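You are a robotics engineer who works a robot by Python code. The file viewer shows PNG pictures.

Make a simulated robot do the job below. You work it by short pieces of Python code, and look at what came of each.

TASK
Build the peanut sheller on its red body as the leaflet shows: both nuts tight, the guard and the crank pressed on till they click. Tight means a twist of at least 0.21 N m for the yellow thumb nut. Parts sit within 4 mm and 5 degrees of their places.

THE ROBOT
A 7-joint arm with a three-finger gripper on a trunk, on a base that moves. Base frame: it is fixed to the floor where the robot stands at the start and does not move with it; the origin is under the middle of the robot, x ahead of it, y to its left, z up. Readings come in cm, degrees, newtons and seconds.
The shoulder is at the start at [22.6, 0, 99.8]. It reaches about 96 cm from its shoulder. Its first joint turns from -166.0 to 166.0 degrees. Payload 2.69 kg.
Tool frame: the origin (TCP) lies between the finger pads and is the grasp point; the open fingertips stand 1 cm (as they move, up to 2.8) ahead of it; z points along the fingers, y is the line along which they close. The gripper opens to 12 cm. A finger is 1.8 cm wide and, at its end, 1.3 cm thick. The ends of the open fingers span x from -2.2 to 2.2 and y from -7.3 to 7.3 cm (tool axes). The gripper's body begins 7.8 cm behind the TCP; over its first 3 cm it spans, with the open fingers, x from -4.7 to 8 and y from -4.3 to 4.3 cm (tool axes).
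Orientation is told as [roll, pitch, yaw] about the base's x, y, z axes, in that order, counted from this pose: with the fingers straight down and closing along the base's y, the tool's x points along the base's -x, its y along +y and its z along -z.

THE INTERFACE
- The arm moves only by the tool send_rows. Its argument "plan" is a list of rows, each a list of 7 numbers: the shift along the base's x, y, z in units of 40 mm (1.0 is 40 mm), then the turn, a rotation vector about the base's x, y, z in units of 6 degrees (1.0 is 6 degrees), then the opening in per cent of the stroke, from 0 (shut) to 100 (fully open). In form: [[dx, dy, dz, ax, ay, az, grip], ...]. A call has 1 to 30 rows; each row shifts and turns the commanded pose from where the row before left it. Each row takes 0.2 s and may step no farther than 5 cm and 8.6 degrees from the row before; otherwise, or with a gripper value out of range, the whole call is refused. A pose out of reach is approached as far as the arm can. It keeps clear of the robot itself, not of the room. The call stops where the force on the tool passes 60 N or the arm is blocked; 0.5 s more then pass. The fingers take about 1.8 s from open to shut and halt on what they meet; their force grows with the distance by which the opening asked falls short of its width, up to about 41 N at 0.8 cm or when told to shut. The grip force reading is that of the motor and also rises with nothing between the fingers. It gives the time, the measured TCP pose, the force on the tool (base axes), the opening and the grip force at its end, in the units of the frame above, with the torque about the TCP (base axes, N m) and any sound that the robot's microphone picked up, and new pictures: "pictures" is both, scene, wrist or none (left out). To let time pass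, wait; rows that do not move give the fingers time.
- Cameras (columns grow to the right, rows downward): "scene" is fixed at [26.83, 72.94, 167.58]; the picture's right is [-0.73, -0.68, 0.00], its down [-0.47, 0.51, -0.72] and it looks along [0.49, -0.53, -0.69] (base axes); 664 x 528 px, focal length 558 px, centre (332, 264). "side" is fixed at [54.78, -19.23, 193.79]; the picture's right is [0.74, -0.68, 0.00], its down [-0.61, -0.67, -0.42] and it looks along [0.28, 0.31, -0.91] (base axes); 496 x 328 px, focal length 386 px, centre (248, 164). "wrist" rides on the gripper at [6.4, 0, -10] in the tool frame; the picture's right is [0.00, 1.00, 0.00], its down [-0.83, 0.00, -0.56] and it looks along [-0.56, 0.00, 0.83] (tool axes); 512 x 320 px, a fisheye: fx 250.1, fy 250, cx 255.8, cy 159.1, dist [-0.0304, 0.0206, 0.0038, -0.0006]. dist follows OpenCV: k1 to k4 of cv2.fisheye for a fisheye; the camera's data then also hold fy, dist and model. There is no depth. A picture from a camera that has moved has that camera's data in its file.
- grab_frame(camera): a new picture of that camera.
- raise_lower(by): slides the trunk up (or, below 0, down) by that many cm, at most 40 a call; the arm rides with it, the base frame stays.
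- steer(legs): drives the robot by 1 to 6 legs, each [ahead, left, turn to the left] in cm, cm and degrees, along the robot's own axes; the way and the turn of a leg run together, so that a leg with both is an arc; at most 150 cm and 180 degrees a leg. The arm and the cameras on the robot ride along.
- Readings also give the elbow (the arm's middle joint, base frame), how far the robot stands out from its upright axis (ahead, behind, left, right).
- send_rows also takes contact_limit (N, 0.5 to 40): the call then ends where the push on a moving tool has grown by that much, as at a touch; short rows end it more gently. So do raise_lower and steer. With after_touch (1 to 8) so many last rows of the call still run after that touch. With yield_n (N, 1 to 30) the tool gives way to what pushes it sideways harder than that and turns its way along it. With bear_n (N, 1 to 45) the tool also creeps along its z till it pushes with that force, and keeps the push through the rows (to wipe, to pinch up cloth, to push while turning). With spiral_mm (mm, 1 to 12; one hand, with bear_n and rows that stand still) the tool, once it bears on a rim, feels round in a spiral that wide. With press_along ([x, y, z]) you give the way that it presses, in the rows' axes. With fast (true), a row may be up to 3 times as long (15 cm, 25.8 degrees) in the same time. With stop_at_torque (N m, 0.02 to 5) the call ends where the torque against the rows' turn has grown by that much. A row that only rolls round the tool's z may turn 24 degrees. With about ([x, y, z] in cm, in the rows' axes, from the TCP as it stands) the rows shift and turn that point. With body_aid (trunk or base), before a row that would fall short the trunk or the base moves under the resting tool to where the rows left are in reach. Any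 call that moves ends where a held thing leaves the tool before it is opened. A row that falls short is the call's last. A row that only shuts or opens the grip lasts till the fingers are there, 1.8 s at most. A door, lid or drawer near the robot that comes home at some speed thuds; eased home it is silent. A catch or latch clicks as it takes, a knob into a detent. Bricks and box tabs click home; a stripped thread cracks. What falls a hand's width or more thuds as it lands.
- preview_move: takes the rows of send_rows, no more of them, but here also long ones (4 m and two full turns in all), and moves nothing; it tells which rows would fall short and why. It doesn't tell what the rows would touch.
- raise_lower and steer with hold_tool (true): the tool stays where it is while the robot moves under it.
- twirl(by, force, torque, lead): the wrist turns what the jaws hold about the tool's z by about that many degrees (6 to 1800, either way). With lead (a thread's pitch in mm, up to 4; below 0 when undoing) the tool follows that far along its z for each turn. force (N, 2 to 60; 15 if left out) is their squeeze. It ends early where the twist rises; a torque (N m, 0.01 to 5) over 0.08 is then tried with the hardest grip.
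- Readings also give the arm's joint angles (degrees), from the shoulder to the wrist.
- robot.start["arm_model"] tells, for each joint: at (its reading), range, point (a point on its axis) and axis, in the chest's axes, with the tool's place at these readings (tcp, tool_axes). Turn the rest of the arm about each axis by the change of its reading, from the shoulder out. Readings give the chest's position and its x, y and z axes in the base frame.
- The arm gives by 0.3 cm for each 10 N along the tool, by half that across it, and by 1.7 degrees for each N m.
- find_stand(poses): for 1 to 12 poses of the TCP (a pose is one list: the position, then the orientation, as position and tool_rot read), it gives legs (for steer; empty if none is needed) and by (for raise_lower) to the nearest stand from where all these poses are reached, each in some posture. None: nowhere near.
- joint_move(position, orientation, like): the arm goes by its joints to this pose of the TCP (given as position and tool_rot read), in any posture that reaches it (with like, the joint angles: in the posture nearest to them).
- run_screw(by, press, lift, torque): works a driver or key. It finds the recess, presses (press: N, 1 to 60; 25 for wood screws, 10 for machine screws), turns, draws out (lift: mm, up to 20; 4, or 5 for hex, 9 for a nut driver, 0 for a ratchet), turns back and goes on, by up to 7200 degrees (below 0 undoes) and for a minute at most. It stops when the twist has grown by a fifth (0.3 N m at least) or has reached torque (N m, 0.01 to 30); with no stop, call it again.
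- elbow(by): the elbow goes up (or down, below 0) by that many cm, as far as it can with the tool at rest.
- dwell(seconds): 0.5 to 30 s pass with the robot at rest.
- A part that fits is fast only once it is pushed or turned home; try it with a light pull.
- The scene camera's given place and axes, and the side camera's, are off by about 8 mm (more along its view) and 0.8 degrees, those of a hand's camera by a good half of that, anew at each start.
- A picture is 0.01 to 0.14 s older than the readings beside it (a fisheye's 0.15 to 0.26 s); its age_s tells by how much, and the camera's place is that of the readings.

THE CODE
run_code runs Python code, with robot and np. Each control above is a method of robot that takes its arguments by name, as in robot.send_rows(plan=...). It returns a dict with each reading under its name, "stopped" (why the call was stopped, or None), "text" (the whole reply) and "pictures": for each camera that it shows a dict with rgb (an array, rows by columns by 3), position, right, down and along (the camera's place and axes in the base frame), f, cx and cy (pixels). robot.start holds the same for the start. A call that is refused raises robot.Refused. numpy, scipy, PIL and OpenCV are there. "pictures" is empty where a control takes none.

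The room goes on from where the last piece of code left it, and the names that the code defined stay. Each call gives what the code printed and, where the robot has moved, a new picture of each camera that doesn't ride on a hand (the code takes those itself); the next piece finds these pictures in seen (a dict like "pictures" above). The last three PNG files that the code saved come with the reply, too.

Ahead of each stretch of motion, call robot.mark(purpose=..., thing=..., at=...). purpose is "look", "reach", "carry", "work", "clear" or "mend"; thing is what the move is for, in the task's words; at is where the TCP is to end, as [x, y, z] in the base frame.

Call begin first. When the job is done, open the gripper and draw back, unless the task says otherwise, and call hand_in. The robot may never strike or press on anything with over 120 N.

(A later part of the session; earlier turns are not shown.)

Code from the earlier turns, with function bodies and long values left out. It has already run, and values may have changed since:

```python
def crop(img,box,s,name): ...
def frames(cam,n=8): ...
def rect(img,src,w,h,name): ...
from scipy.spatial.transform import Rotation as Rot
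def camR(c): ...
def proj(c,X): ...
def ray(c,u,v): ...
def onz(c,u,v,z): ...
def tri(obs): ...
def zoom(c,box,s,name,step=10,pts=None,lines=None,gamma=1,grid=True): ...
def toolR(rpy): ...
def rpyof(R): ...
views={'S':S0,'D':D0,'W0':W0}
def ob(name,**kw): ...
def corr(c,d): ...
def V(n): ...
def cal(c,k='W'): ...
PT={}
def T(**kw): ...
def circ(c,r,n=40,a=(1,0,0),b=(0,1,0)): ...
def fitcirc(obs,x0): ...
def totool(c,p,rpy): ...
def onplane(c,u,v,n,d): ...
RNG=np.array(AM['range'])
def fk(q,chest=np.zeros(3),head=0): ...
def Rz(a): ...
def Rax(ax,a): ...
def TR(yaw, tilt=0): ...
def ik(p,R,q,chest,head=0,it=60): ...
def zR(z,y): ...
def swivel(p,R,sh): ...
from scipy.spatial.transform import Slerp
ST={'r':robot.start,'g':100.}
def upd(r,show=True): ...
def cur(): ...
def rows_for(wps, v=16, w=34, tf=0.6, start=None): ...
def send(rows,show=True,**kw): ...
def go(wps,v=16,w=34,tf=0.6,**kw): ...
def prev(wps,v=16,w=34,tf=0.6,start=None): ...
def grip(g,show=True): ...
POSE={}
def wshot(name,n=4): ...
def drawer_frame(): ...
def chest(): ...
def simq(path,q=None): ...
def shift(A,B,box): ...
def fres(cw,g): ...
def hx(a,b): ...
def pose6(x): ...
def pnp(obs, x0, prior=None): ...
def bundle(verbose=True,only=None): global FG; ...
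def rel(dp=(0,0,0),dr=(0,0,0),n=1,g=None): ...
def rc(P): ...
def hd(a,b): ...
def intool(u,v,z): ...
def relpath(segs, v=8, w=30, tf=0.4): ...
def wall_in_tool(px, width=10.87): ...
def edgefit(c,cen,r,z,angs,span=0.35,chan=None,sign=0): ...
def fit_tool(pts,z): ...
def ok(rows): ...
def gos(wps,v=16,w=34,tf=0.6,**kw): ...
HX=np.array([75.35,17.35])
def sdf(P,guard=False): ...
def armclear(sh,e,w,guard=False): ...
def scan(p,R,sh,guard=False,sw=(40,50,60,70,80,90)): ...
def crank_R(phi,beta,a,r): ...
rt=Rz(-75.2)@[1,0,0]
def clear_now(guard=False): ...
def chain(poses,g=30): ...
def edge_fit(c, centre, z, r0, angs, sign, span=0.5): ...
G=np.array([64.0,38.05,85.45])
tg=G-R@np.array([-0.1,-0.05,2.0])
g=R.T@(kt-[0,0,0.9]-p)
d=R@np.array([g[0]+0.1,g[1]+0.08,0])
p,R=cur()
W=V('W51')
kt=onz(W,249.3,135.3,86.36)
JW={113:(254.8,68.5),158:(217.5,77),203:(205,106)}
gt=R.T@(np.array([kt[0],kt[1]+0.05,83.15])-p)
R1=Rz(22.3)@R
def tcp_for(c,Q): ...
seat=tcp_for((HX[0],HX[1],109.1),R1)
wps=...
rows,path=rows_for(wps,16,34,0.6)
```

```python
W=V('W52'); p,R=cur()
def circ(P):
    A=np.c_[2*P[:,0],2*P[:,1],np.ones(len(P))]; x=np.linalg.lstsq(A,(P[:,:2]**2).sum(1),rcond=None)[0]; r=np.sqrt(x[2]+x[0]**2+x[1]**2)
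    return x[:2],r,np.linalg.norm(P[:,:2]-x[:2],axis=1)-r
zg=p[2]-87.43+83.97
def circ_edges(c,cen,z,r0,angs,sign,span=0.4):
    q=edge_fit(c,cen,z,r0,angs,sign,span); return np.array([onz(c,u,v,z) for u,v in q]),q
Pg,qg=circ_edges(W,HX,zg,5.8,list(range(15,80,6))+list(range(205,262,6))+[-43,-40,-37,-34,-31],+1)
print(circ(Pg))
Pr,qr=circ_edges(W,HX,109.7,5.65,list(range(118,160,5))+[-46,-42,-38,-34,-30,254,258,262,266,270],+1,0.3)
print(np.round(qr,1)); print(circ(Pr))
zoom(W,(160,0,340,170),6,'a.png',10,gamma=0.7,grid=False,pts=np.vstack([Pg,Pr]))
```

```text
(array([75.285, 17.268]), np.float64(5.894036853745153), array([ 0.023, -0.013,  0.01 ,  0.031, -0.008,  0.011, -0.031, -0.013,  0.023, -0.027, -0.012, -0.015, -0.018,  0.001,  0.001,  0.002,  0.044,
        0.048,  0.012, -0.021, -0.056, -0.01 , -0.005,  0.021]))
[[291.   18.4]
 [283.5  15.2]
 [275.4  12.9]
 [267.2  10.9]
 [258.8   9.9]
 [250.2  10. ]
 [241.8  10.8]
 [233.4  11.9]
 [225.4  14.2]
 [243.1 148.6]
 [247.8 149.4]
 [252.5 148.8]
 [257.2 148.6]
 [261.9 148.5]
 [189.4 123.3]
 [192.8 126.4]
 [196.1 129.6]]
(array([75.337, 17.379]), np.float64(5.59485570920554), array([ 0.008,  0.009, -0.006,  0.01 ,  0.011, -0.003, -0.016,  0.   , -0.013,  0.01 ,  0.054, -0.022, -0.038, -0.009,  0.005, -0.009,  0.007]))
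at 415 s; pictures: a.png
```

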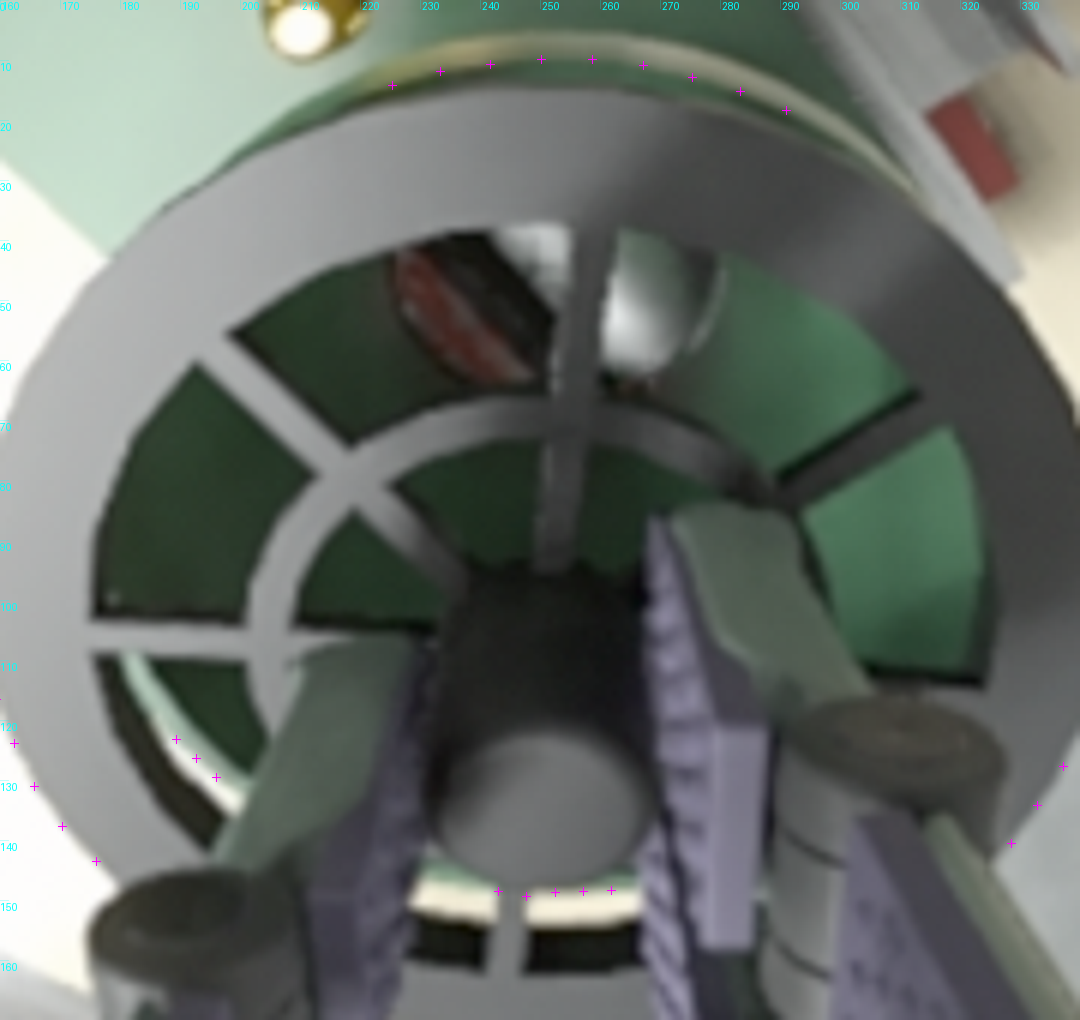

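```python
robot.mark(purpose='work',thing='guard',at=[74.95,17.55,113.3])
rows=rel((0.09,0.06,-1.0),n=2)+rel((0,0,-1.6),n=8)
r=send(rows,contact_limit=6); print(r['text'])
c=wshot('W53')
zoom(V('W53'),(110,0,390,220),3.6,'b.png',20,gamma=0.7,grid=False)
```

```text
t 417.2 stop stopped in row 10: the force on the tool changed by as much as was asked; the commanded pose now lies on the row's line, as far along as the tool got p [75.04, 17.47, 113.48] rot [0.4, -12.0, -37.8] F [1.7, 0.6, -0.9] M [0.0, -0.1, -0.03] open 2.16 ff 41.3 q [74.3, 112.6, -66.4, 70.5, -82.7, 109.2, -140.4] elb [39.57, 20.96, 118.1] chz 103.17 {"joints allow a turn about the tool's z of": [130.0, -30.0], 'heard': 'snap', 'stopped in row 10': "the force on the tool changed by as much as was asked; the commanded pose now lies on the row's line, as far along as the tool got"}
t: 417.2
position: [75.04, 17.47, 113.48]
tool_rot: [0.4, -12.0, -37.8]
contact_force: [1.7, 0.6, -0.9]
ft_torque: [0.0, -0.1, -0.03]
opening: 2.16
finger_force: 41.3
joint angles: [74.3, 112.6, -66.4, 70.5, -82.7, 109.2, -140.4]
elbow: [39.57, 20.96, 118.1]
joints allow a turn about the tool's z of: [130.0, -30.0]
trunk travel left (down, up): [-60.9, 0.4]
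robot x, y, heading: [5.34, 51.35, 0.2]
stands out: [73.5, 30.6, 30.6, 38.6]
chest position: [17.54, 51.46, 103.17]
chest axes: [[1.0, 0.0026, -0.0001], [-0.0026, 1.0, 0.0], [0.0001, 0.0, 1.0]]
heard: snap
stopped in row 10: the force on the tool changed by as much as was asked; the commanded pose now lies on the row's line, as far along as the tool got
at 417 s; pictures: scene, side, b.png
```

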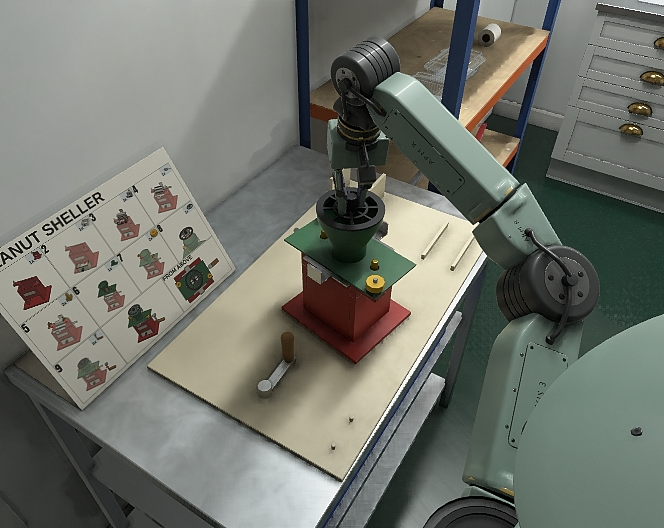

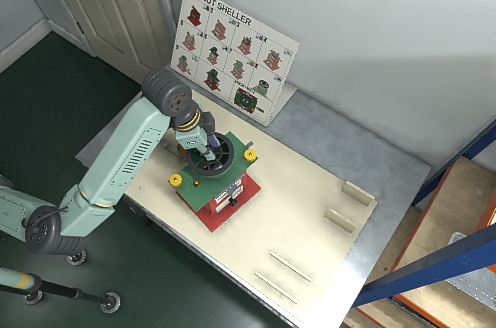

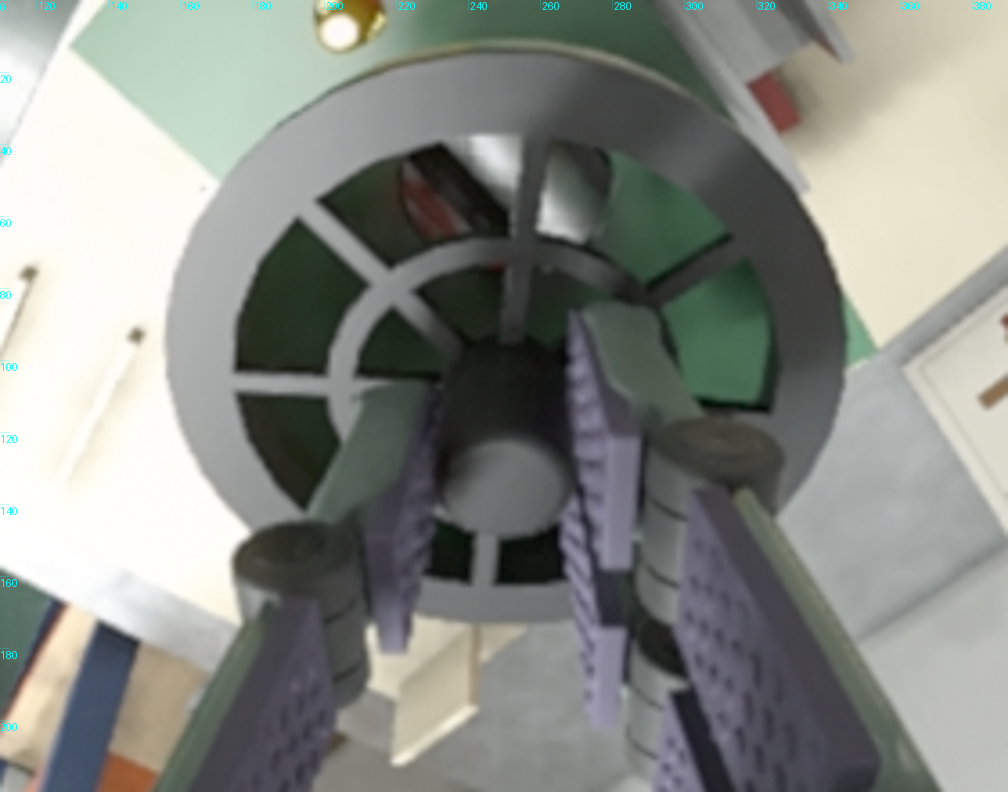

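```python
r=send(rel((0,0,-0.6),n=5),contact_limit=14)
r=send(rel(n=2)); print(r.get('mean force'))
r=send(rel((0,0,0.5),n=5),contact_limit=5)
r=send(rel(n=2)); print(r.get('mean force'))
```

```text
t 419.0 stop stopped in row 5: the force on the tool changed by as much as was asked; the commanded pose now lies on the row's line, as far along as the tool got p [75.02, 17.48, 113.48] rot [0.3, -12.6, -37.9] F [1.1, -1.4, -0.2] M [0.0, -0.03, 0.01] open 2.16 ff 40.7 q [74.6, 112.6, -66.2, 71.1, -82.9, 108.8, -140.2] elb [39.49, 20.67, 118.35] chz 103.17 {"joints allow a turn about the tool's z of": [130.0, -30.0], 'stopped in row 5': "the force on the tool changed by as much as was asked; the commanded pose now lies on the row's line, as far along as the tool got"}
t 419.5 stop None p [75.04, 17.48, 113.48] rot [0.1, -12.3, -37.8] F [1.7, -1.6, 0.1] M [0.06, -0.17, 0.02] open 2.16 ff 41.4 q [74.4, 112.7, -66.4, 70.7, -82.8, 109.1, -140.3] elb [39.58, 20.69, 118.5] chz 103.17 {'mean force': [2.5, -0.79, 0.64], "joints allow a turn about the tool's z of": [130.0, -30.0]}
[2.5, -0.79, 0.64]
t 420.9 stop stopped in row 5: the force on the tool changed by as much as was asked; the commanded pose now lies on the row's line, as far along as the tool got p [75.05, 17.47, 113.48] rot [0.2, -12.2, -38.0] F [-1.1, 1.2, -5.0] M [-0.01, -0.01, -0.01] open 2.16 ff 40.8 q [74.2, 112.7, -66.5, 70.4, -82.7, 109.2, -140.4] elb [39.9, 20.99, 118.93] chz 103.18 {"joints allow a turn about the tool's z of": [130.0, -30.0], 'stopped in row 5': "the force on the tool changed by as much as was asked; the commanded pose now lies on the row's line, as far along as the tool got"}
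t 421.4 stop None p [75.04, 17.47, 113.48] rot [0.2, -12.2, -38.0] F [2.9, 0.2, -2.5] M [-0.02, 0.02, 0.02] open 2.16 ff 41.2 q [74.3, 112.7, -66.4, 70.6, -82.7, 109.2, -140.4] elb [39.83, 20.71, 118.39] chz 103.17 {'mean force': [1.04, 0.18, -2.86], "joints allow a turn about the tool's z of": [130.0, -30.0]}
[1.04, 0.18, -2.86]
at 421 s; pictures: scene, side
```

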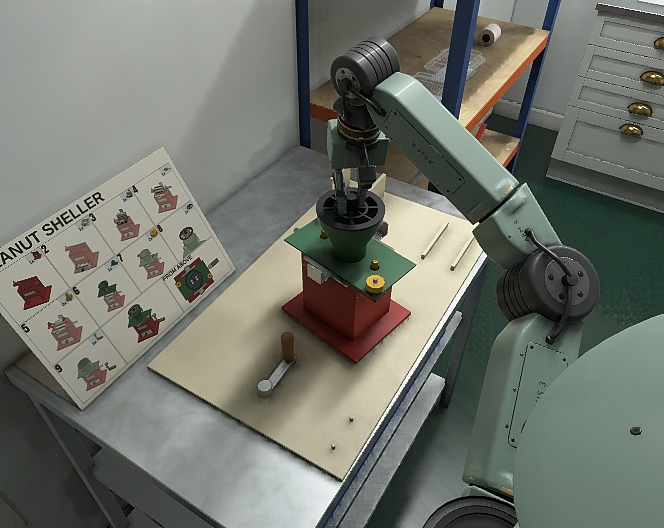

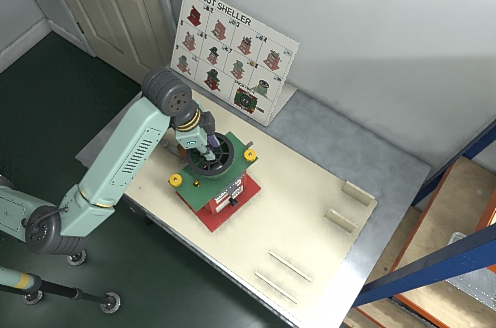

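```python
hub=PT['hub']; hd_=PT['handle']
cand=[]
for k in views:
    if k[0]=='W' and k in POSE:
        c=V(k); m=(hub+[1,-3.5,-1]); q=proj(c,[m])[0]; d=np.linalg.norm(np.array(c['position'])-m)
        if 10<q[0]<500 and 5<q[1]<260 and (m-np.array(c['position']))@np.array(c['along'])>0: cand.append((round(float(d),1),k,np.round(q).tolist(),np.round(c['position']).tolist()))
for x in sorted(cand): print(x)
zoom(V('W51'),(320,90,420,230),7,'a.png',10,gamma=1.2,grid=False)
zoom(V('W49'),(300,80,400,230),7,'b.png',10,gamma=1.2,grid=False)
s=frames('scene',24); S=dict(V('S')); S['rgb']=s['rgb']
zoom(S,(250,325,305,405),12,'c.png',5,gamma=0.8,grid=False)
```

```text
(18.3, 'W22', [174.0, 145.0], [85.0, 37.0, 99.0])
(20.3, 'W50', [354.0, 169.0], [60.0, 46.0, 97.0])
(20.3, 'W51', [355.0, 168.0], [60.0, 46.0, 97.0])
(21.1, 'W3', [64.0, 166.0], [88.0, 43.0, 99.0])
(22.5, 'W41', [164.0, 233.0], [92.0, 37.0, 97.0])
(22.5, 'W42', [164.0, 233.0], [92.0, 37.0, 97.0])
(23.0, 'W21', [190.0, 113.0], [85.0, 37.0, 105.0])
(23.4, 'W49', [342.0, 147.0], [60.0, 47.0, 100.0])
(24.4, 'W39', [170.0, 210.0], [92.0, 37.0, 100.0])
(24.4, 'W40', [170.0, 210.0], [92.0, 37.0, 100.0])
(27.0, 'W2', [114.0, 116.0], [88.0, 39.0, 107.0])
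(34.6, 'W16', [95.0, 94.0], [82.0, 17.0, 111.0])
(36.0, 'W20', [95.0, 51.0], [76.0, 17.0, 113.0])
(37.8, 'W38', [199.0, 127.0], [92.0, 36.0, 117.0])
(38.1, 'W15', [110.0, 88.0], [82.0, 17.0, 115.0])
(38.2, 'W19', [106.0, 48.0], [76.0, 17.0, 116.0])
(39.9, 'W24', [166.0, 173.0], [87.0, 14.0, 114.0])
(41.5, 'W12', [447.0, 75.0], [69.0, 8.0, 113.0])
(42.0, 'W23', [184.0, 174.0], [86.0, 13.0, 116.0])
(43.8, 'W37', [178.0, 204.0], [90.0, 9.0, 114.0])
(44.3, 'W36', [261.0, 217.0], [87.0, 7.0, 114.0])
(46.9, 'W11', [423.0, 59.0], [69.0, 8.0, 121.0])
(52.8, 'W1', [419.0, 76.0], [65.0, 6.0, 125.0])
(61.5, 'W27', [16.0, 128.0], [79.0, -14.0, 117.0])
at 421 s; pictures: a.png, b.png, c.png
```

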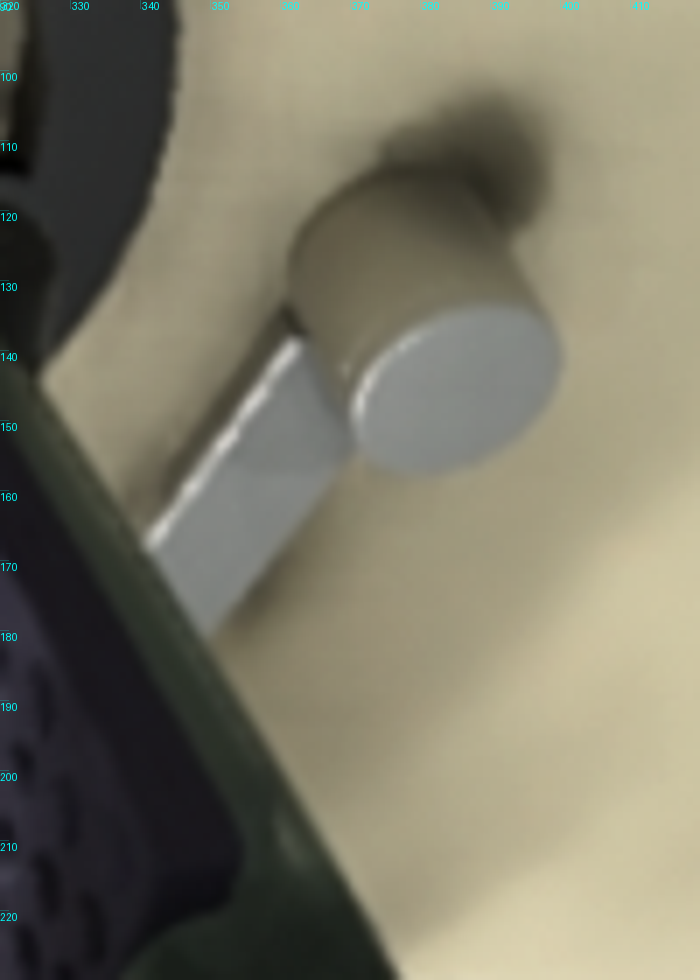

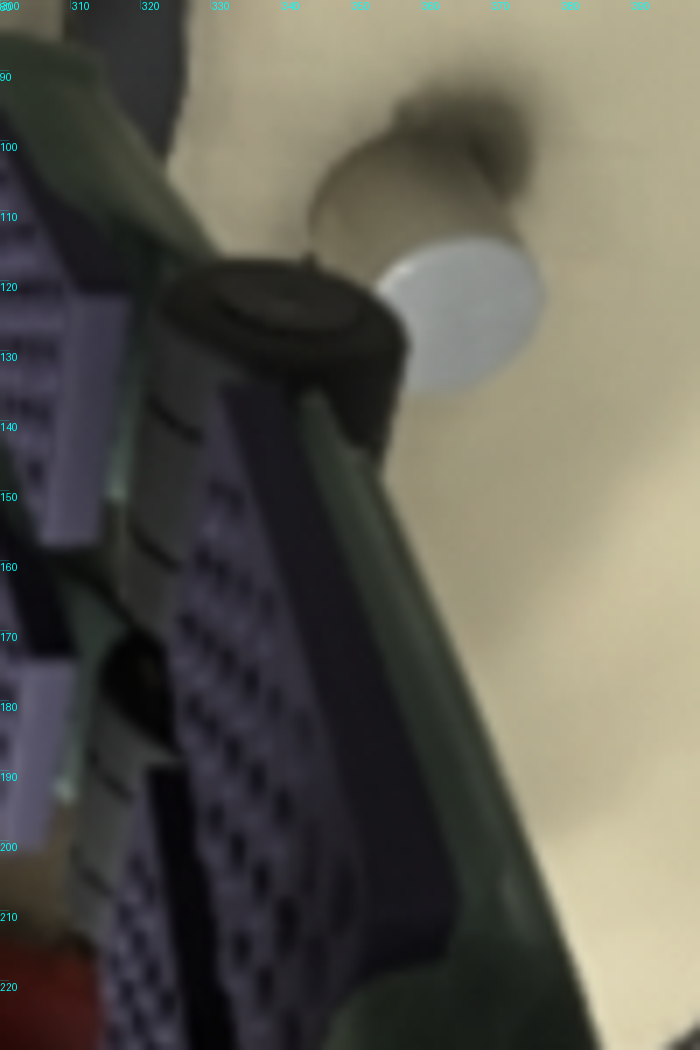

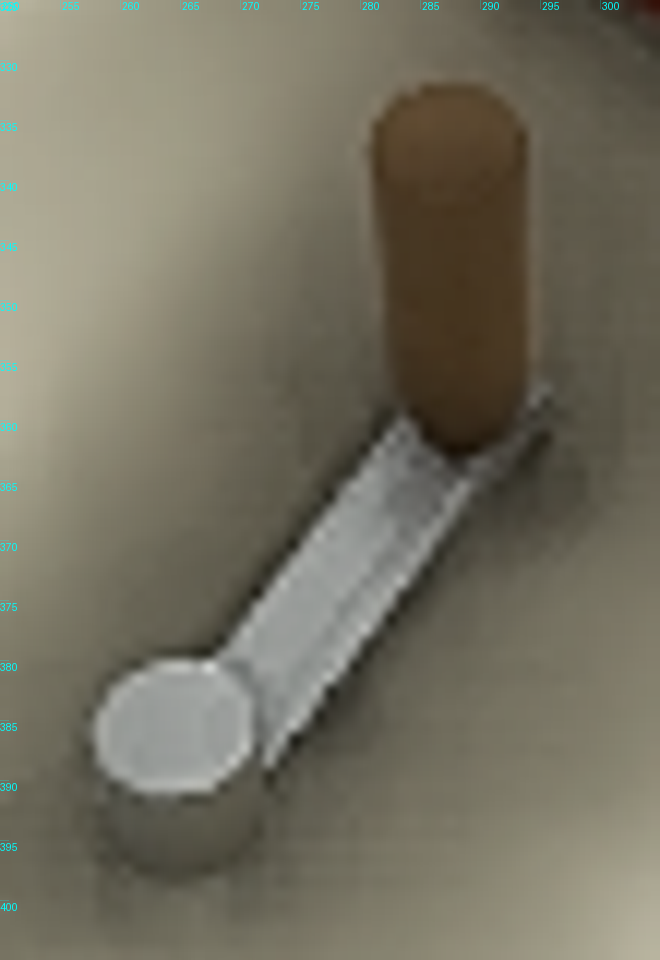

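```python
def crank_lines(hc,head,z0=83.15,hh=2.0,hr=1.15,aw=1.6,at=0.6,L=7.65,hl=7.15,gr=1.05):
    r=np.array([np.cos(np.radians(head)),np.sin(np.radians(head)),0]); t=np.array([-r[1],r[0],0]); c=np.array([hc[0],hc[1],z0]); z=np.array([0,0,1.])
    an=np.linspace(0,2*np.pi,25); ci=lambda cc,R_:[cc+R_*(np.cos(a)*r+np.sin(a)*t) for a in an]
    Ls=[ci(c,hr),ci(c+hh*z,hr),ci(c+L*r+hl*z,gr)]
    for h in (0,at): Ls.append([c+0.8*r+aw/2*t+h*z,c+(L+1)*r+aw/2*t+h*z,c+(L+1)*r-aw/2*t+h*z,c+0.8*r-aw/2*t+h*z])
    return Ls
print(onz(V('W51'),383.8,144.6,85.15),onz(S,264.3,384.9,85.15),onz(V('W49'),363,123.8,85.15))
Ls=crank_lines((72.97,41.09),-75.2)
zoom(V('W51'),(320,90,420,230),7,'a.png',10,gamma=1.0,grid=False,lines=Ls)
zoom(V('W22'),(110,90,240,200),7,'b.png',10,gamma=0.9,grid=False,lines=Ls)
zoom(S,(250,325,305,405),12,'c.png',5,gamma=0.8,grid=False,lines=Ls)
```

```text
[73.006 41.049 85.15 ] [73.221 41.037 85.15 ] [72.948 41.012 85.15 ]
at 421 s; pictures: a.png, b.png, c.png
```

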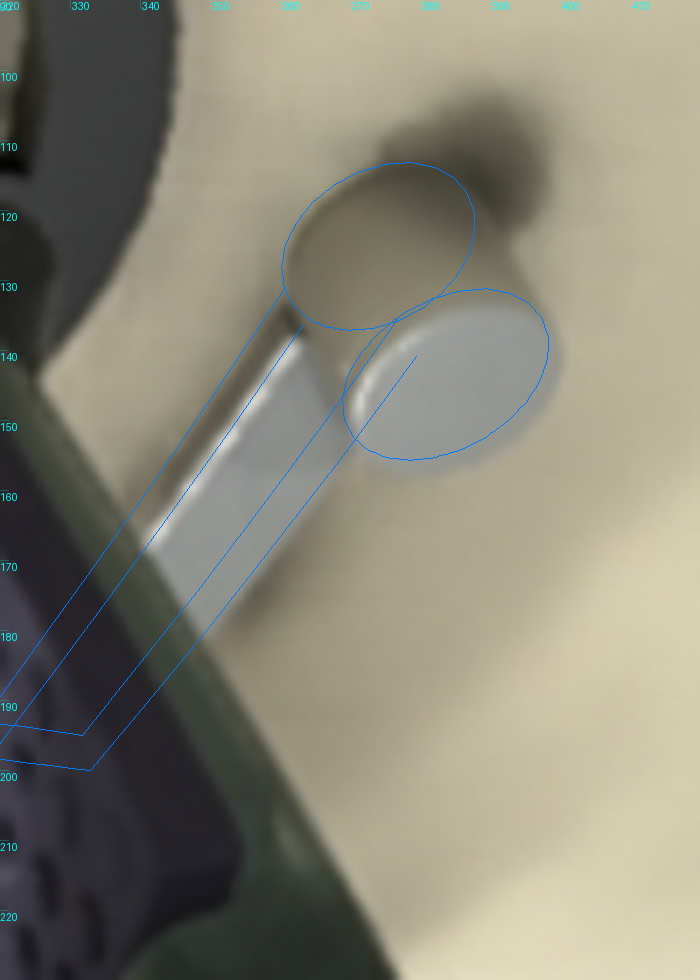

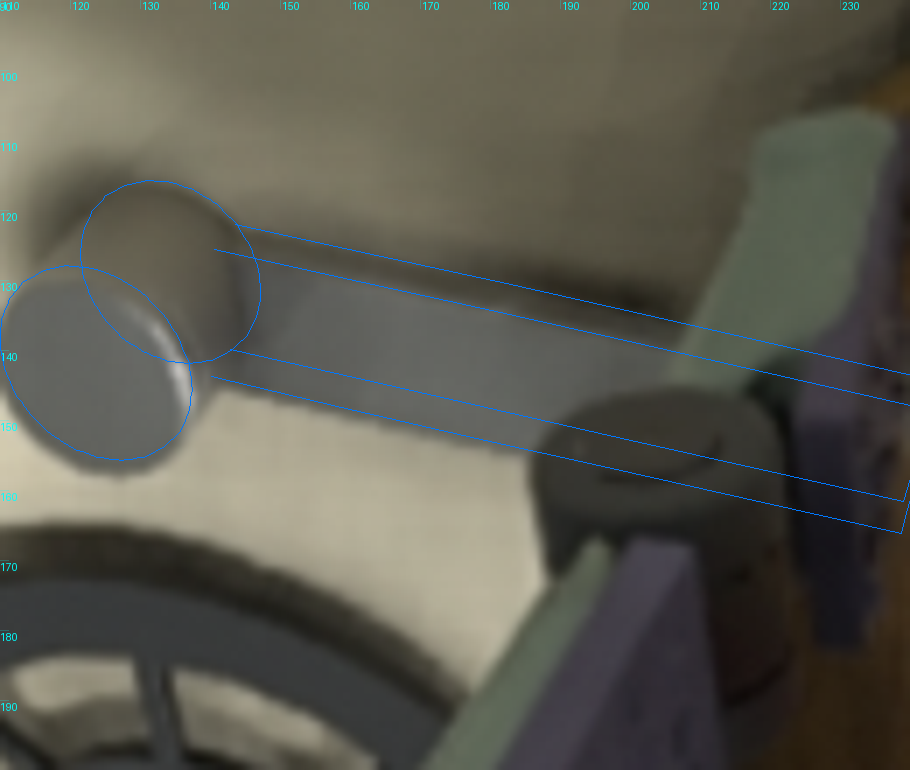

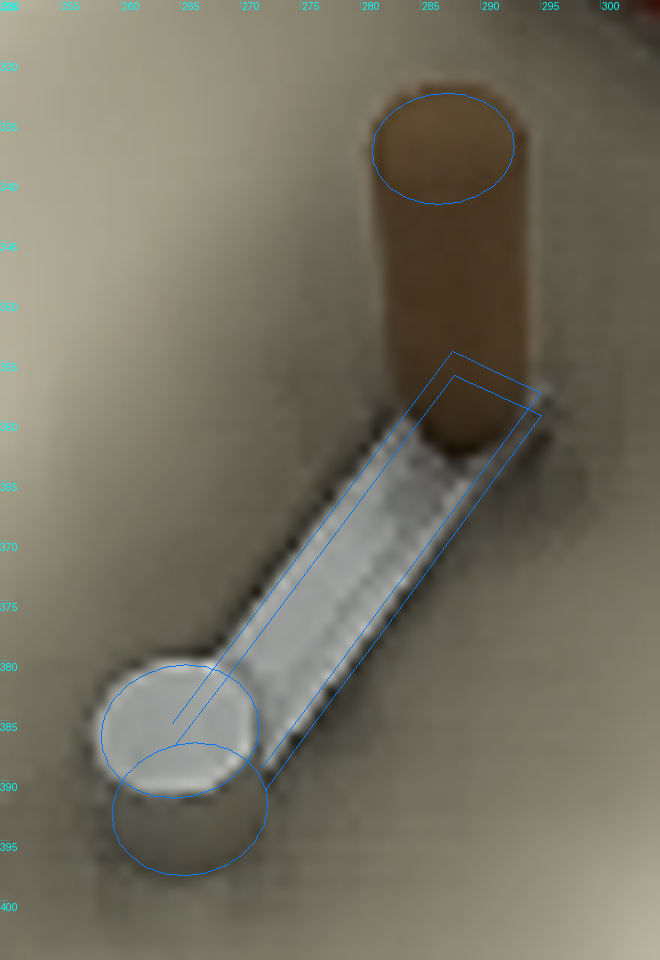

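```python
def hubgrip(beta,xg=-0.85):
    # returns hub bottom-centre in the tool frame
    b=np.radians(beta); a_t=np.array([np.sin(b),0,-np.cos(b)])   # hub axis (up) in tool axes
    tipc=0.2+2.2*np.sin(b); h=tipc+xg*np.sin(b)
    return np.array([xg-0.1,-0.07,2.8])-h*a_t
for beta,phi in [(30,50),(35,50),(40,50),(45,50),(40,60),(40,40),(35,40)]:
    Rp=crank_R(phi,beta,(0,0,1),rt); Rf=crank_R(phi,beta,(1,0,0),(0,0,-1)); ht=hubgrip(beta)
    pp=np.array([72.97,41.07,83.15])-Rp@ht
    print('beta',beta,'phi',phi,'pick',np.round(pp,1),scan(pp,Rp,(27.7,51.6,103.3),True,sw=(50,60,70,80,90,100)))
    for by in (0,-10,-20,-28):
        bx=(59.3-36.5-0.2*by)/0.98; sh=(bx+22.35,by+0.1,103.3)
        print('   by',by,'bx %.1f'%bx,' | '.join(scan(np.array([x,17.47,96.97])-Rf@ht,Rf,sh,True,sw=(60,70,80,90,100)) for x in (91,87.6)))
```

```text
beta 30 phi 50 pick [72.1 41.9 86.8] 50:-3/19 60:5/16 70:11/13 80:11/11 90:8/10 100:1/10
   by 0 bx 23.3 60:-1/10 70:-2/10 80:-4/10 90:-6/9 100:-8/9 | 60:5/13 70:3/13 80:2/13 90:0/13 100:-3/12
   by -10 bx 25.3 60:4/15 70:3/15 80:2/15 90:0/14 100:-1/14 | 60:11/16 70:10/16 80:9/15 90:6/15 100:3/15
   by -20 bx 27.3 60:7/17 70:6/17 80:5/17 90:3/17 100:1/16 | 60:14/17 70:14/17 80:13/17 90:11/16 100:8/16
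   by -28 bx 29.0 far | 60:15/17 70:14/17 80:13/17 90:11/16 100:9/16
beta 35 phi 50 pick [72.  41.8 86.9] 50:-3/19 60:5/16 70:9/14 80:9/12 90:9/11 100:5/10
   by 0 bx 23.3 60:0/11 70:-1/11 80:-2/10 90:-4/10 100:-7/9 | 60:6/13 70:5/13 80:3/13 90:1/13 100:-1/13
   by -10 bx 25.3 60:6/16 70:5/16 80:4/15 90:2/15 100:0/14 | 60:13/16 70:12/16 80:11/16 90:8/16 100:6/15
   by -20 bx 27.3 60:10/18 70:9/18 80:8/18 90:6/17 100:4/17 | 60:14/17 70:17/17 80:15/17 90:13/17 100:11/16
   by -28 bx 29.0 60:7/17 70:7/17 80:6/17 90:5/17 100:4/17 | 60:16/17 70:17/17 80:16/17 90:15/17 100:12/17
beta 40 phi 50 pick [72.1 41.6 87. ] 50:-4/18 60:4/16 70:8/14 80:8/13 90:8/11 100:8/11
   by 0 bx 23.3 60:0/11 70:0/11 80:-1/11 90:-3/10 100:-5/10 | 60:7/13 70:6/13 80:5/13 90:2/13 100:0/13
   by -10 bx 25.3 60:8/16 70:7/16 80:6/16 90:4/16 100:2/15 | 60:13/16 70:14/16 80:13/16 90:11/16 100:8/16
   by -20 bx 27.3 60:12/18 70:12/18 80:11/18 90:9/18 100:7/18 | 60:14/17 70:19/17 80:18/17 90:16/17 100:13/17
   by -28 bx 29.0 60:11/18 70:11/18 80:10/18 90:9/18 100:7/18 | 60:16/18 70:20/18 80:19/18 90:18/18 100:15/17
beta 45 phi 50 pick [72.1 41.5 87.1] 50:-4/18 60:4/17 70:7/15 80:7/13 90:7/12 100:7/12
   by 0 bx 23.3 60:1/12 70:1/11 80:0/11 90:-1/11 100:-3/10 | 60:8/13 70:7/13 80:6/13 90:4/13 100:1/13
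   by -10 bx 25.3 60:9/17 70:9/17 80:8/17 90:6/16 100:4/16 | 60:14/17 70:16/17 80:14/17 90:12/16 100:10/16
   by -20 bx 27.3 60:14/19 70:14/19 80:13/19 90:11/19 100:9/18 | 60:15/18 70:20/18 80:20/18 90:18/18 100:16/17
   by -28 bx 29.0 60:14/19 70:14/19 80:13/19 90:12/19 100:11/19 | 60:17/18 70:21/18 80:22/18 90:21/18 100:18/18
beta 40 phi 60 pick [72.6 41.2 87.1] 50:-5/17 60:3/16 70:13/14 80:14/12 90:14/10 100:11/10
   by 0 bx 23.3 60:-12/6 70:-12/6 80:-13/5 90:-15/5 100:-16/5 | 60:-3/10 70:-4/10 80:-5/10 90:-6/10 100:-9/9
   by -10 bx 25.3 60:-5/10 70:-6/10 80:-6/10 90:-7/10 100:-9/10 | 60:3/14 70:3/15 80:2/14 90:0/14 100:-1/14
   by -20 bx 27.3 60:-6/10 70:-6/10 80:-6/10 90:-7/10 100:-8/10 | 60:6/16 70:6/16 80:5/16 90:4/16 100:2/15
   by -28 bx 29.0 far | 60:4/15 70:4/15 80:4/15 90:3/15 100:1/15
beta 40 phi 40 pick [71.5 42.  86.7] 50:-2/19 60:3/16 70:3/14 80:3/13 90:3/12 100:3/13
   by 0 bx 23.3 60:11/14 70:12/14 80:10/14 90:7/13 100:4/13 | 60:9/15 70:15/15 80:15/15 90:12/14 100:9/14
   by -10 bx 25.3 60:11/19 70:16/18 80:18/18 90:16/18 100:12/18 | 60:9/17 70:15/17 80:21/17 90:20/17 100:17/16
   by -20 bx 27.3 60:12/20 70:17/20 80:22/20 90:21/19 100:18/19 | 60:10/17 70:15/17 80:21/17 90:27/17 100:23/17
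   by -28 bx 29.0 60:14/20 70:18/20 80:22/20 90:24/20 100:21/20 | 60:11/17 70:16/17 80:22/17 90:27/17 100:26/17
beta 35 phi 40 pick [71.6 42.2 86.6] 50:-2/19 60:5/16 70:5/13 80:5/12 90:5/11 100:0/11
   by 0 bx 23.3 60:11/13 70:10/13 80:8/13 90:6/13 100:2/13 | 60:8/14 70:14/14 80:13/14 90:10/14 100:7/14
   by -10 bx 25.3 60:10/18 70:16/18 80:16/18 90:13/18 100:10/17 | 60:8/17 70:14/17 80:20/17 90:18/16 100:14/16
   by -20 bx 27.3 60:11/19 70:16/19 80:21/19 90:18/19 100:15/18 | 60:9/17 70:15/17 80:20/17 90:23/17 100:20/17
   by -28 bx 29.0 60:14/20 70:18/20 80:22/19 90:20/19 100:17/19 | 60:11/17 70:16/17 80:21/17 90:26/17 100:22/17
at 421 s; pictures: none, as the robot has not moved
```

```python
d=frames('side',12); D=dict(V('D')); D['rgb']=d['rgb']
zoom(S,(0,120,400,420),2.6,'a.png',20,gamma=0.8,grid=False)
zoom(D,(160,0,460,220),3.4,'b.png',20,gamma=0.8,grid=False)
for uv in [(300,147),(240,192),(8,372)]: print('S',uv,np.round(onz(S,*uv,82.5),1))
for uv in [(300,92),(360,127),(431,168)]: print('D',uv,np.round(onz(D,*uv,82.5),1))
print(T(S=(163,148),D=(299,41)))
```

```text
S (300, 147) [127.9 -20.5  82.5]
S (240, 192) [123.4   5.3  82.5]
S (8, 372) [110.7  70.7  82.5]
D (300, 92) [120.   26.2  82.5]
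D (360, 127) [124.6   3.1  82.5]
D (431, 168) [129.7 -21.7  82.5]
(array([116.49,  27.56, 108.62]), [[-1.5, -1.3], [-0.4, 1.4]])
at 421 s; pictures: a.png, b.png
```

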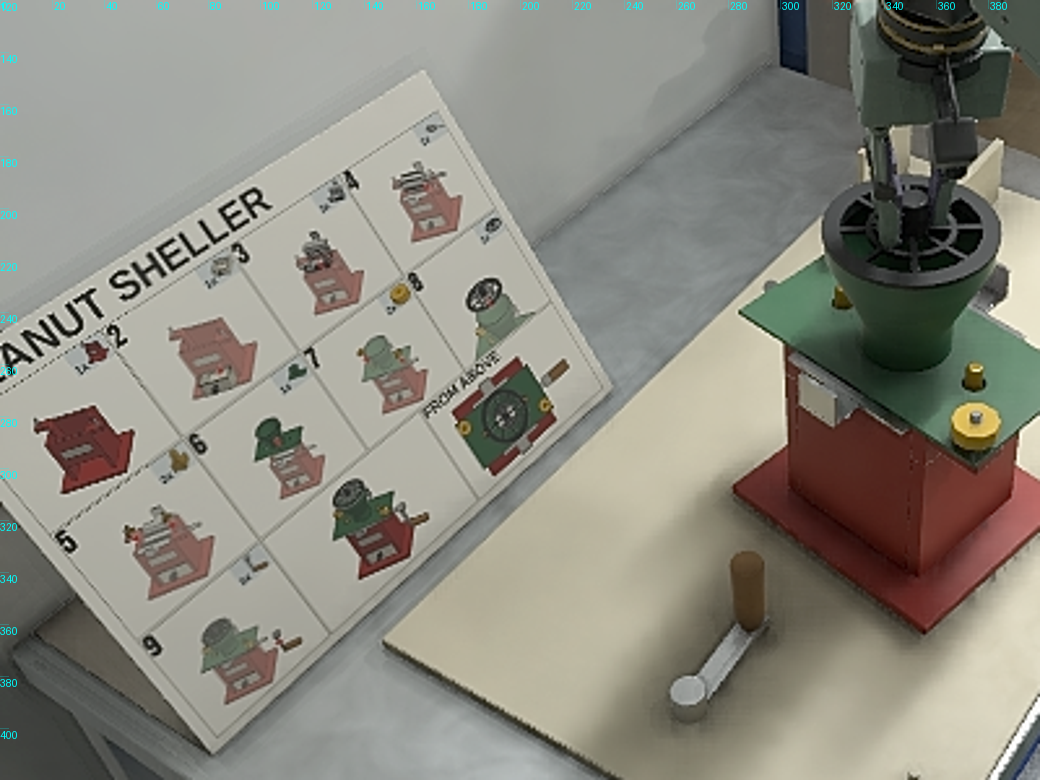

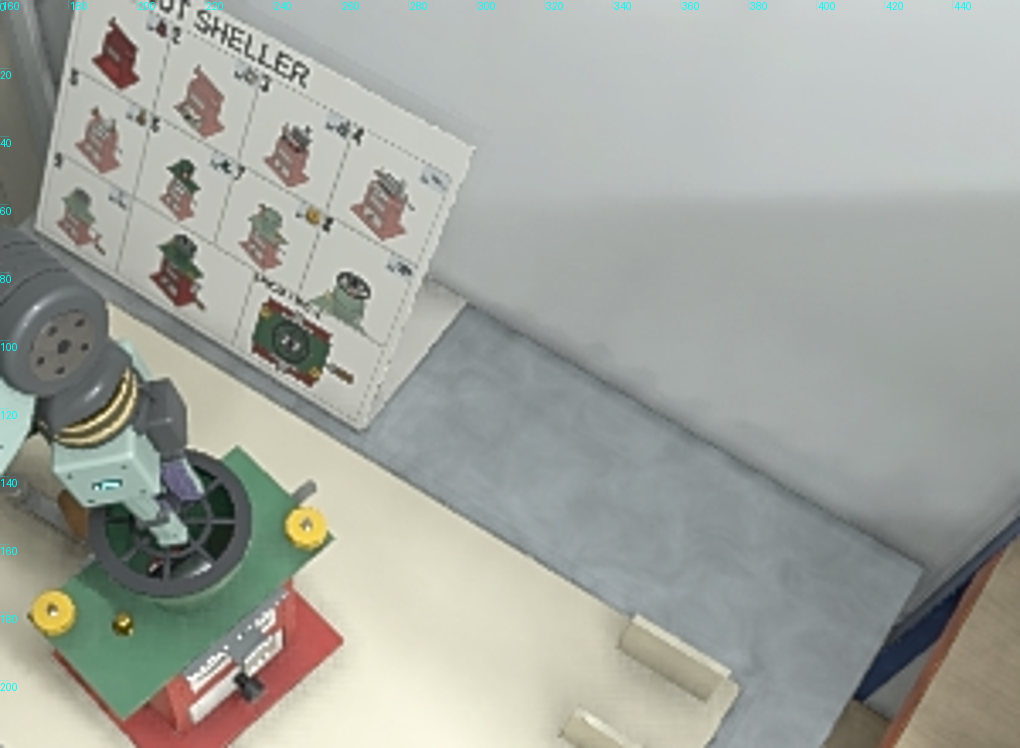

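```python
def LR(yaw,lean,hd): return Rax(Rz(hd)@np.array([0,-1.,0]),lean)@TR(yaw)
Rp=crank_R(50,45,(0,0,1),rt); Rf=crank_R(50,45,Rz(0.4)@np.array([1.,0,0]),(0,0,-1))
print(np.abs(Rp-LR(-210.2,40,-30.2)).max(), np.abs(cur()[1]-LR(-38,12.2,-38)).max())
b=np.radians(40); a_t=np.array([np.sin(b),0,-np.cos(b)]); ht=np.array([-0.95,-0.07,2.8])-1.12*a_t; print(ht)
pp=np.array([72.97,41.07,83.15])-Rp@ht; print(pp)
p,R=cur()
wpsA=[(p+[-0.4,0.5,2.4],R,36,6),((73,24,115.6),LR(-55,15,-36),36),((71.5,31,112),LR(-100,22,-34),36),((71,37,105),LR(-150,30,-32),36),((71.6,41,97),LR(-195,38,-30.5),36),(pp+[0,0,4.5],Rp,36,10)]
rows,path=rows_for(wpsA,16,40,0.6); print(len(rows), ok(rows))
def simulate(path,q=None,ch=None,hd=None):
    c0,h0=chest(); q=np.array(ST['r']['joint angles']) if q is None else q; out=[]
    for i,(P_,Q) in enumerate(path):
        c=c0 if ch is None else (ch[i] if np.ndim(ch)==2 else ch)
        q,e=ik(P_,Q,q,c,h0); J=fk(q,c,h0)[2]; out.append((q.copy(),e,J[3],J[5],armclear(J[1],J[3],J[5],True)))
    return out
o=simulate(path)
for (q,e,el,w,cl),(P_,Q) in list(zip(o,path))[::3]: print(np.round(P_,1),np.round(q),round(e,2),np.round(el),round(cl,1),'tip',round(float(sdf(P_+2.8*Q[:,2],True)[0]),1))
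# carry
sl=Slerp([0,1],Rot.from_matrix([Rp,Rf])); print(np.degrees(Rot.from_matrix(Rf@Rp.T).as_rotvec()))
for f in (0.2,0.3,0.4,0.5,0.7): Q=sl(f).as_matrix(); print(f,np.round(Q[:,2],2),np.round(Q[:,0],2),'r',np.round(Q@Rp.T@rt,2),'a',np.round(Q@a_t,2))
```

```text
2.220446049250313e-16 0.00341181817465191
[-1.67  -0.07   3.658]
[72.008 41.549 87.026]
28 True
[ 75.   17.5 113.7] [  74.  113.  -66.   70.  -83.  109. -140.] 0.0 [ 40.  21. 119.] 17.3 tip -1.0
[ 74.2  19.6 115.5] [  75.  115.  -65.   72.  -81.  111. -134.] 0.0 [ 39.  21. 120.] 19.2 tip 0.8
[ 72.7  25.5 114.8] [ 79. 115. -61.  87. -77. 107. -99.] 0.0 [ 37.  21. 120.] 20.7 tip 2.5
[ 71.9  29.1 113. ] [ 82. 115. -61.  98. -77. 102. -68.] 0.0 [ 35.  20. 120.] 21.3 tip 5.7
[ 71.4  32.4 110.4] [ 84. 115. -62. 108. -78.  96. -38.] 0.0 [ 34.  20. 120.] 21.1 tip 7.8
[ 71.2  35.2 107.1] [ 86. 116. -64. 117. -81.  90.  -7.] 0.0 [ 33.  20. 120.] 20.9 tip 8.4
[ 71.1  37.7 103.5] [ 86. 117. -67. 125. -86.  84.  25.] 0.0 [ 33.  20. 121.] 21.3 tip 10.4
[71.4 39.8 99.4] [ 83. 117. -73. 132. -95.  80.  58.] 0.0 [ 35.  20. 120.] 20.9 tip 12.4
[71.8 41.2 94.5] [  79.  115.  -81.  137. -106.   79.   88.] 0.0 [ 37.  20. 119.] 18.6 tip 14.8
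[72.  41.5 91.5] [  77.  113.  -86.  139. -112.   80.  100.] 0.0 [ 39.  20. 117.] 16.9 tip 16.4
[58.033 75.903 58.561]
0.2 [ 0.37 -0.05 -0.93] [ 0.87 -0.33  0.36] r [ 0.41 -0.87 -0.28] a [ 0.28 -0.17  0.95]
0.3 [ 0.24  0.07 -0.97] [ 0.94 -0.27  0.21] r [ 0.45 -0.79 -0.42] a [ 0.42 -0.23  0.88]
0.4 [ 0.1   0.19 -0.98] [ 0.98 -0.18  0.06] r [ 0.46 -0.69 -0.55] a [ 0.56 -0.26  0.79]
0.5 [-0.06  0.29 -0.96] [ 0.99 -0.08 -0.08] r [ 0.44 -0.59 -0.68] a [ 0.68 -0.27  0.68]
0.7 [-0.37  0.43 -0.82] [ 0.93  0.16 -0.33] r [ 0.33 -0.35 -0.88] a [ 0.88 -0.22  0.42]
at 421 s; pictures: scene, side
```

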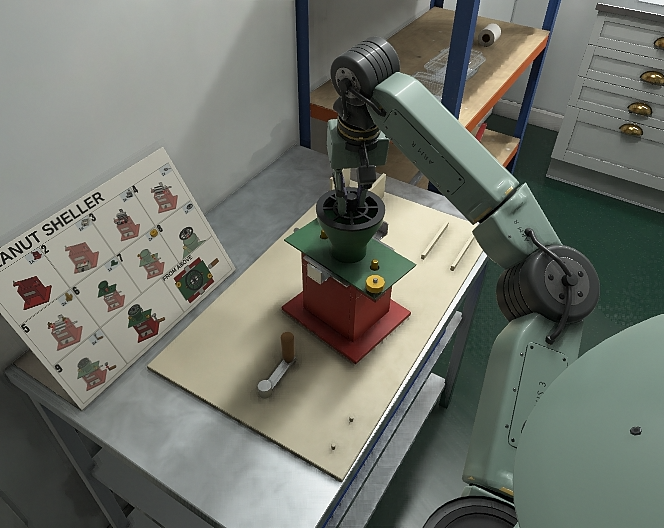

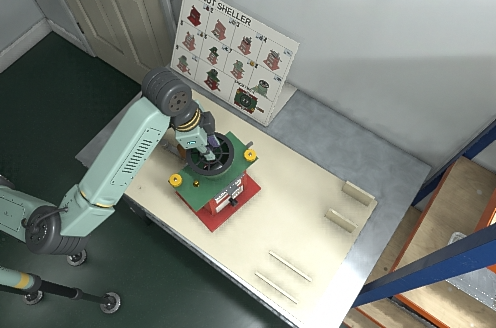

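```python
def crank_pts(P_,Q,ht_=None,Rrel=None):
    ht_=ht if ht_ is None else ht_
    a=Q@a_t; r=Q@(Rp.T@rt); c=P_+Q@ht_
    return np.array([c,c+2.2*a,c+4*r,c+8.6*r,c+7.65*r+3.5*a,c+7.65*r+7.2*a])
qA=o[-1][0]
Rh=sl(0.3).as_matrix(); Ph=np.array([90,29.5,106.])
wpsB=[(pp+[0,0,4],Rp,5,10),((75,40.5,98),sl(0.08).as_matrix(),5),((83,36,104.5),sl(0.2).as_matrix(),5),(Ph,Rh,5)]
rowsB,pathB=rows_for(wpsB,16,34,0.6,start=(pp,Rp)); oB=simulate(pathB,qA)
for (q,e,el,w,cl),(P_,Q) in list(zip(oB,pathB))[::2]: print(np.round(P_,1),np.round(q),round(e,2),np.round(el),round(cl,1),'crank',round(float(sdf(crank_pts(P_,Q),True).min()-1.1),1))
c0,h0=chest(); dB=np.array([20.2,-69.3,0]); chs=np.array([c0+dB*f for f in np.linspace(0,1,25)])
oC=simulate([(Ph,Rh)]*25,oB[-1][0],chs)
print('drive')
for (q,e,el,w,cl),c in list(zip(oC,chs))[::3]: print(np.round(c,1),np.round(q),round(e,2),np.round(el),round(cl,1))
SH=np.array([89.31,17.47,96.97]); ax=Rz(0.4)@np.array([1.,0,0])
Pf=SH+1.5*ax-Rf@ht; print(Pf)
wpsD=[((94,24,104.5),sl(0.55).as_matrix(),5),((96,19.5,101),sl(0.85).as_matrix(),5),(Pf,Rf,5)]
rowsD,pathD=rows_for(wpsD,16,34,0.6,start=(Ph,Rh)); oD=simulate(pathD,oC[-1][0],chs[-1])
for (q,e,el,w,cl),(P_,Q) in list(zip(oD,pathD))[::2]: print(np.round(P_,1),np.round(q),round(e,2),np.round(el),np.round(w),round(cl,1),'crank',round(float(sdf(crank_pts(P_,Q),True).min()-1.1),1),'cam',np.round(P_+Q@[9.2,0,-12.3]))
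print(RNG)
```

```text
[72.  41.5 87.4] [  74.  110.  -93.  140. -120.   79.  104.] 0.0 [ 40.  20. 116.] 14.9 crank 8.4
[72.2 41.5 90.2] [  76.  112.  -89.  139. -115.   79.  101.] 0.0 [ 39.  20. 117.] 16.1 crank 7.1
[73.9 40.8 95.3] [  78.  114.  -80.  131. -101.   77.   88.] 0.0 [ 38.  20. 118.] 17.4 crank 5.2
[77.5 39.1 99.9] [ 77. 114. -76. 117. -89.  78.  70.] 0.0 [ 38.  21. 119.] 16.6 crank 5.4
[ 82.   36.4 103.4] [ 71. 113. -76.  99. -81.  82.  54.] 0.0 [ 42.  22. 118.] 13.5 crank 4.8
[ 86.6  32.7 105.3] [ 63. 112. -78.  78. -76.  88.  37.] 0.0 [ 46.  24. 117.] 10.7 crank 3.3
[ 89.6  29.9 105.9] [ 55. 111. -80.  60. -75.  93.  25.] 0.0 [ 50.  26. 117.] 9.0 crank 4.8
drive
[ 17.6  51.4 103.2] [ 54. 111. -81.  57. -74.  94.  23.] 0.0 [ 50.  27. 116.] 8.8
[ 20.1  42.8 103.2] [ 56. 112. -79.  74. -72.  92.  38.] 0.0 [ 52.  17. 118.] 7.6
[ 22.6  34.1 103.2] [ 54. 114. -77.  84. -71.  90.  51.] 0.0 [ 54.  10. 119.] 7.1
[ 25.2  25.5 103.2] [ 49. 117. -77.  91. -70.  89.  62.] 0.0 [ 59.   4. 120.] 7.5
[ 27.7  16.8 103.2] [ 41. 120. -78.  94. -69.  87.  73.] 0.0 [ 63.  -1. 122.] 8.3
[ 30.2   8.1 103.2] [ 30. 123. -81.  93. -68.  87.  82.] 0.0 [ 68.  -4. 123.] 9.3
[ 32.7  -0.5 103.2] [ 17. 124. -85.  89. -68.  87.  89.] 0.0 [ 72.  -6. 124.] 10.1
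[ 35.3  -9.2 103.2] [  2. 124. -89.  80. -70.  89.  94.] 0.0 [ 75.  -7. 123.] 10.4
[ 37.8 -17.8 103.2] [-14. 122. -95.  67. -72.  92.  96.] 0.0 [ 77.  -7. 122.] 10.2
[94.691 16.7   97.679]
[ 90.2  29.3 105.9] [-13. 122. -94.  68. -71.  91.  95.] 0.01 [ 77.  -7. 122.] [ 85.  27. 129.] 10.4 crank 4.9 cam [ 96.  26. 120.]
[ 91.4  27.6 105.5] [ -7. 119. -90.  69. -67.  89.  89.] 0.0 [ 79. -10. 121.] [ 89.  24. 128.] 12.0 crank 5.0 cam [ 99.  24. 118.]
[ 93.2  25.1 104.7] [ -1. 113. -84.  68. -62.  88.  78.] 0.0 [ 81. -14. 118.] [ 95.  18. 127.] 13.9 crank 4.6 cam [103.  21. 116.]
[ 94.5  23.  103.7] [  2. 107. -80.  64. -56.  91.  67.] 0.0 [ 82. -16. 114.] [100.  14. 125.] 16.3 crank 4.4 cam [106.  19. 112.]
[ 95.3  21.2 102.3] [  3. 101. -77.  57. -51.  96.  57.] 0.0 [ 83. -16. 111.] [105.  11. 121.] 17.0 crank 4.6 cam [109.  18. 109.]
[ 95.6  19.3 100.7] [  2.  95. -75.  50. -45. 102.  47.] 0.0 [ 84. -15. 107.] [110.   8. 116.] 16.7 crank 4.5 cam [110.  17. 104.]
[95.  17.4 98.5] [  1.  90. -73.  45. -41. 109.  41.] 0.0 [ 84. -15. 104.] [112.   7. 111.] 16.6 crank 3.6 cam [110.  16. 100.]
[94.7 16.7 97.7] [  1.  88. -72.  44. -40. 111.  39.] 0.0 [ 84. -15. 103.] [113.   6. 108.] 16.4 crank 3.2 cam [110.  16.  98.]
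[[-164.  164.]
 [ -66.  124.]
 [-147.  147.]
 [   2.  147.]
 [-164.  164.]
 [-115.  115.]
 [-172.  172.]]
at 421 s; pictures: none, as the robot has not moved
```

```python
robot.mark(purpose='clear',thing='guard',at=[74.6,18,115.9])
r=grip(30)
p,R=cur()
wpsA=[(p+[-0.4,0.5,2.5],R,36,6),((73,24,115.8),LR(-55,15,-36),36),((71.5,31,112),LR(-100,22,-34),36),((71,37,105),LR(-150,30,-32),36),((71.6,41,97),LR(-195,38,-30.5),36),(pp+[0,0,4.0],Rp,36,10)]
rows,path=rows_for(wpsA,16,40,0.6); print(len(rows))
robot.mark(purpose='reach',thing='crank',at=list(pp))
if ok(rows):
    r=send(rows)
    upd(robot.dwell(seconds=0.5),False)
    c=wshot('W54')
    zoom(V('W54'),(150,30,390,230),4,'a.png',20,gamma=0.9,grid=False,lines=crank_lines((72.97,41.07),-75.2,hh=2.2))
```

```text
t 422.2 stop None p [74.99, 17.45, 113.51] rot [0.2, -12.2, -38.0] F [0.6, 0.3, 1.7] M [-0.01, 0.0, 0.01] open 3.65 ff 0.1 q [74.3, 112.7, -66.4, 70.5, -82.7, 109.2, -140.4] elb [39.83, 20.71, 118.39] chz 103.18 {'mean force': [0.84, 0.13, -0.52], "joints allow a turn about the tool's z of": [130.0, -30.0]}
29
t 428.3 stop None p [71.98, 41.67, 90.92] rot [-0.1, 40.2, 150.0] F [0.6, -0.2, -0.3] M [0.01, -0.03, 0.01] open 4.35 ff 0.0 q [75.4, 100.8, -82.9, 139.0, -117.6, 89.8, 95.3] elb [40.13, 18.13, 110.38] chz 103.14 {"joints allow a turn about the tool's z of": [90.0, -80.0]}
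at 429 s; pictures: scene, side, a.png
```

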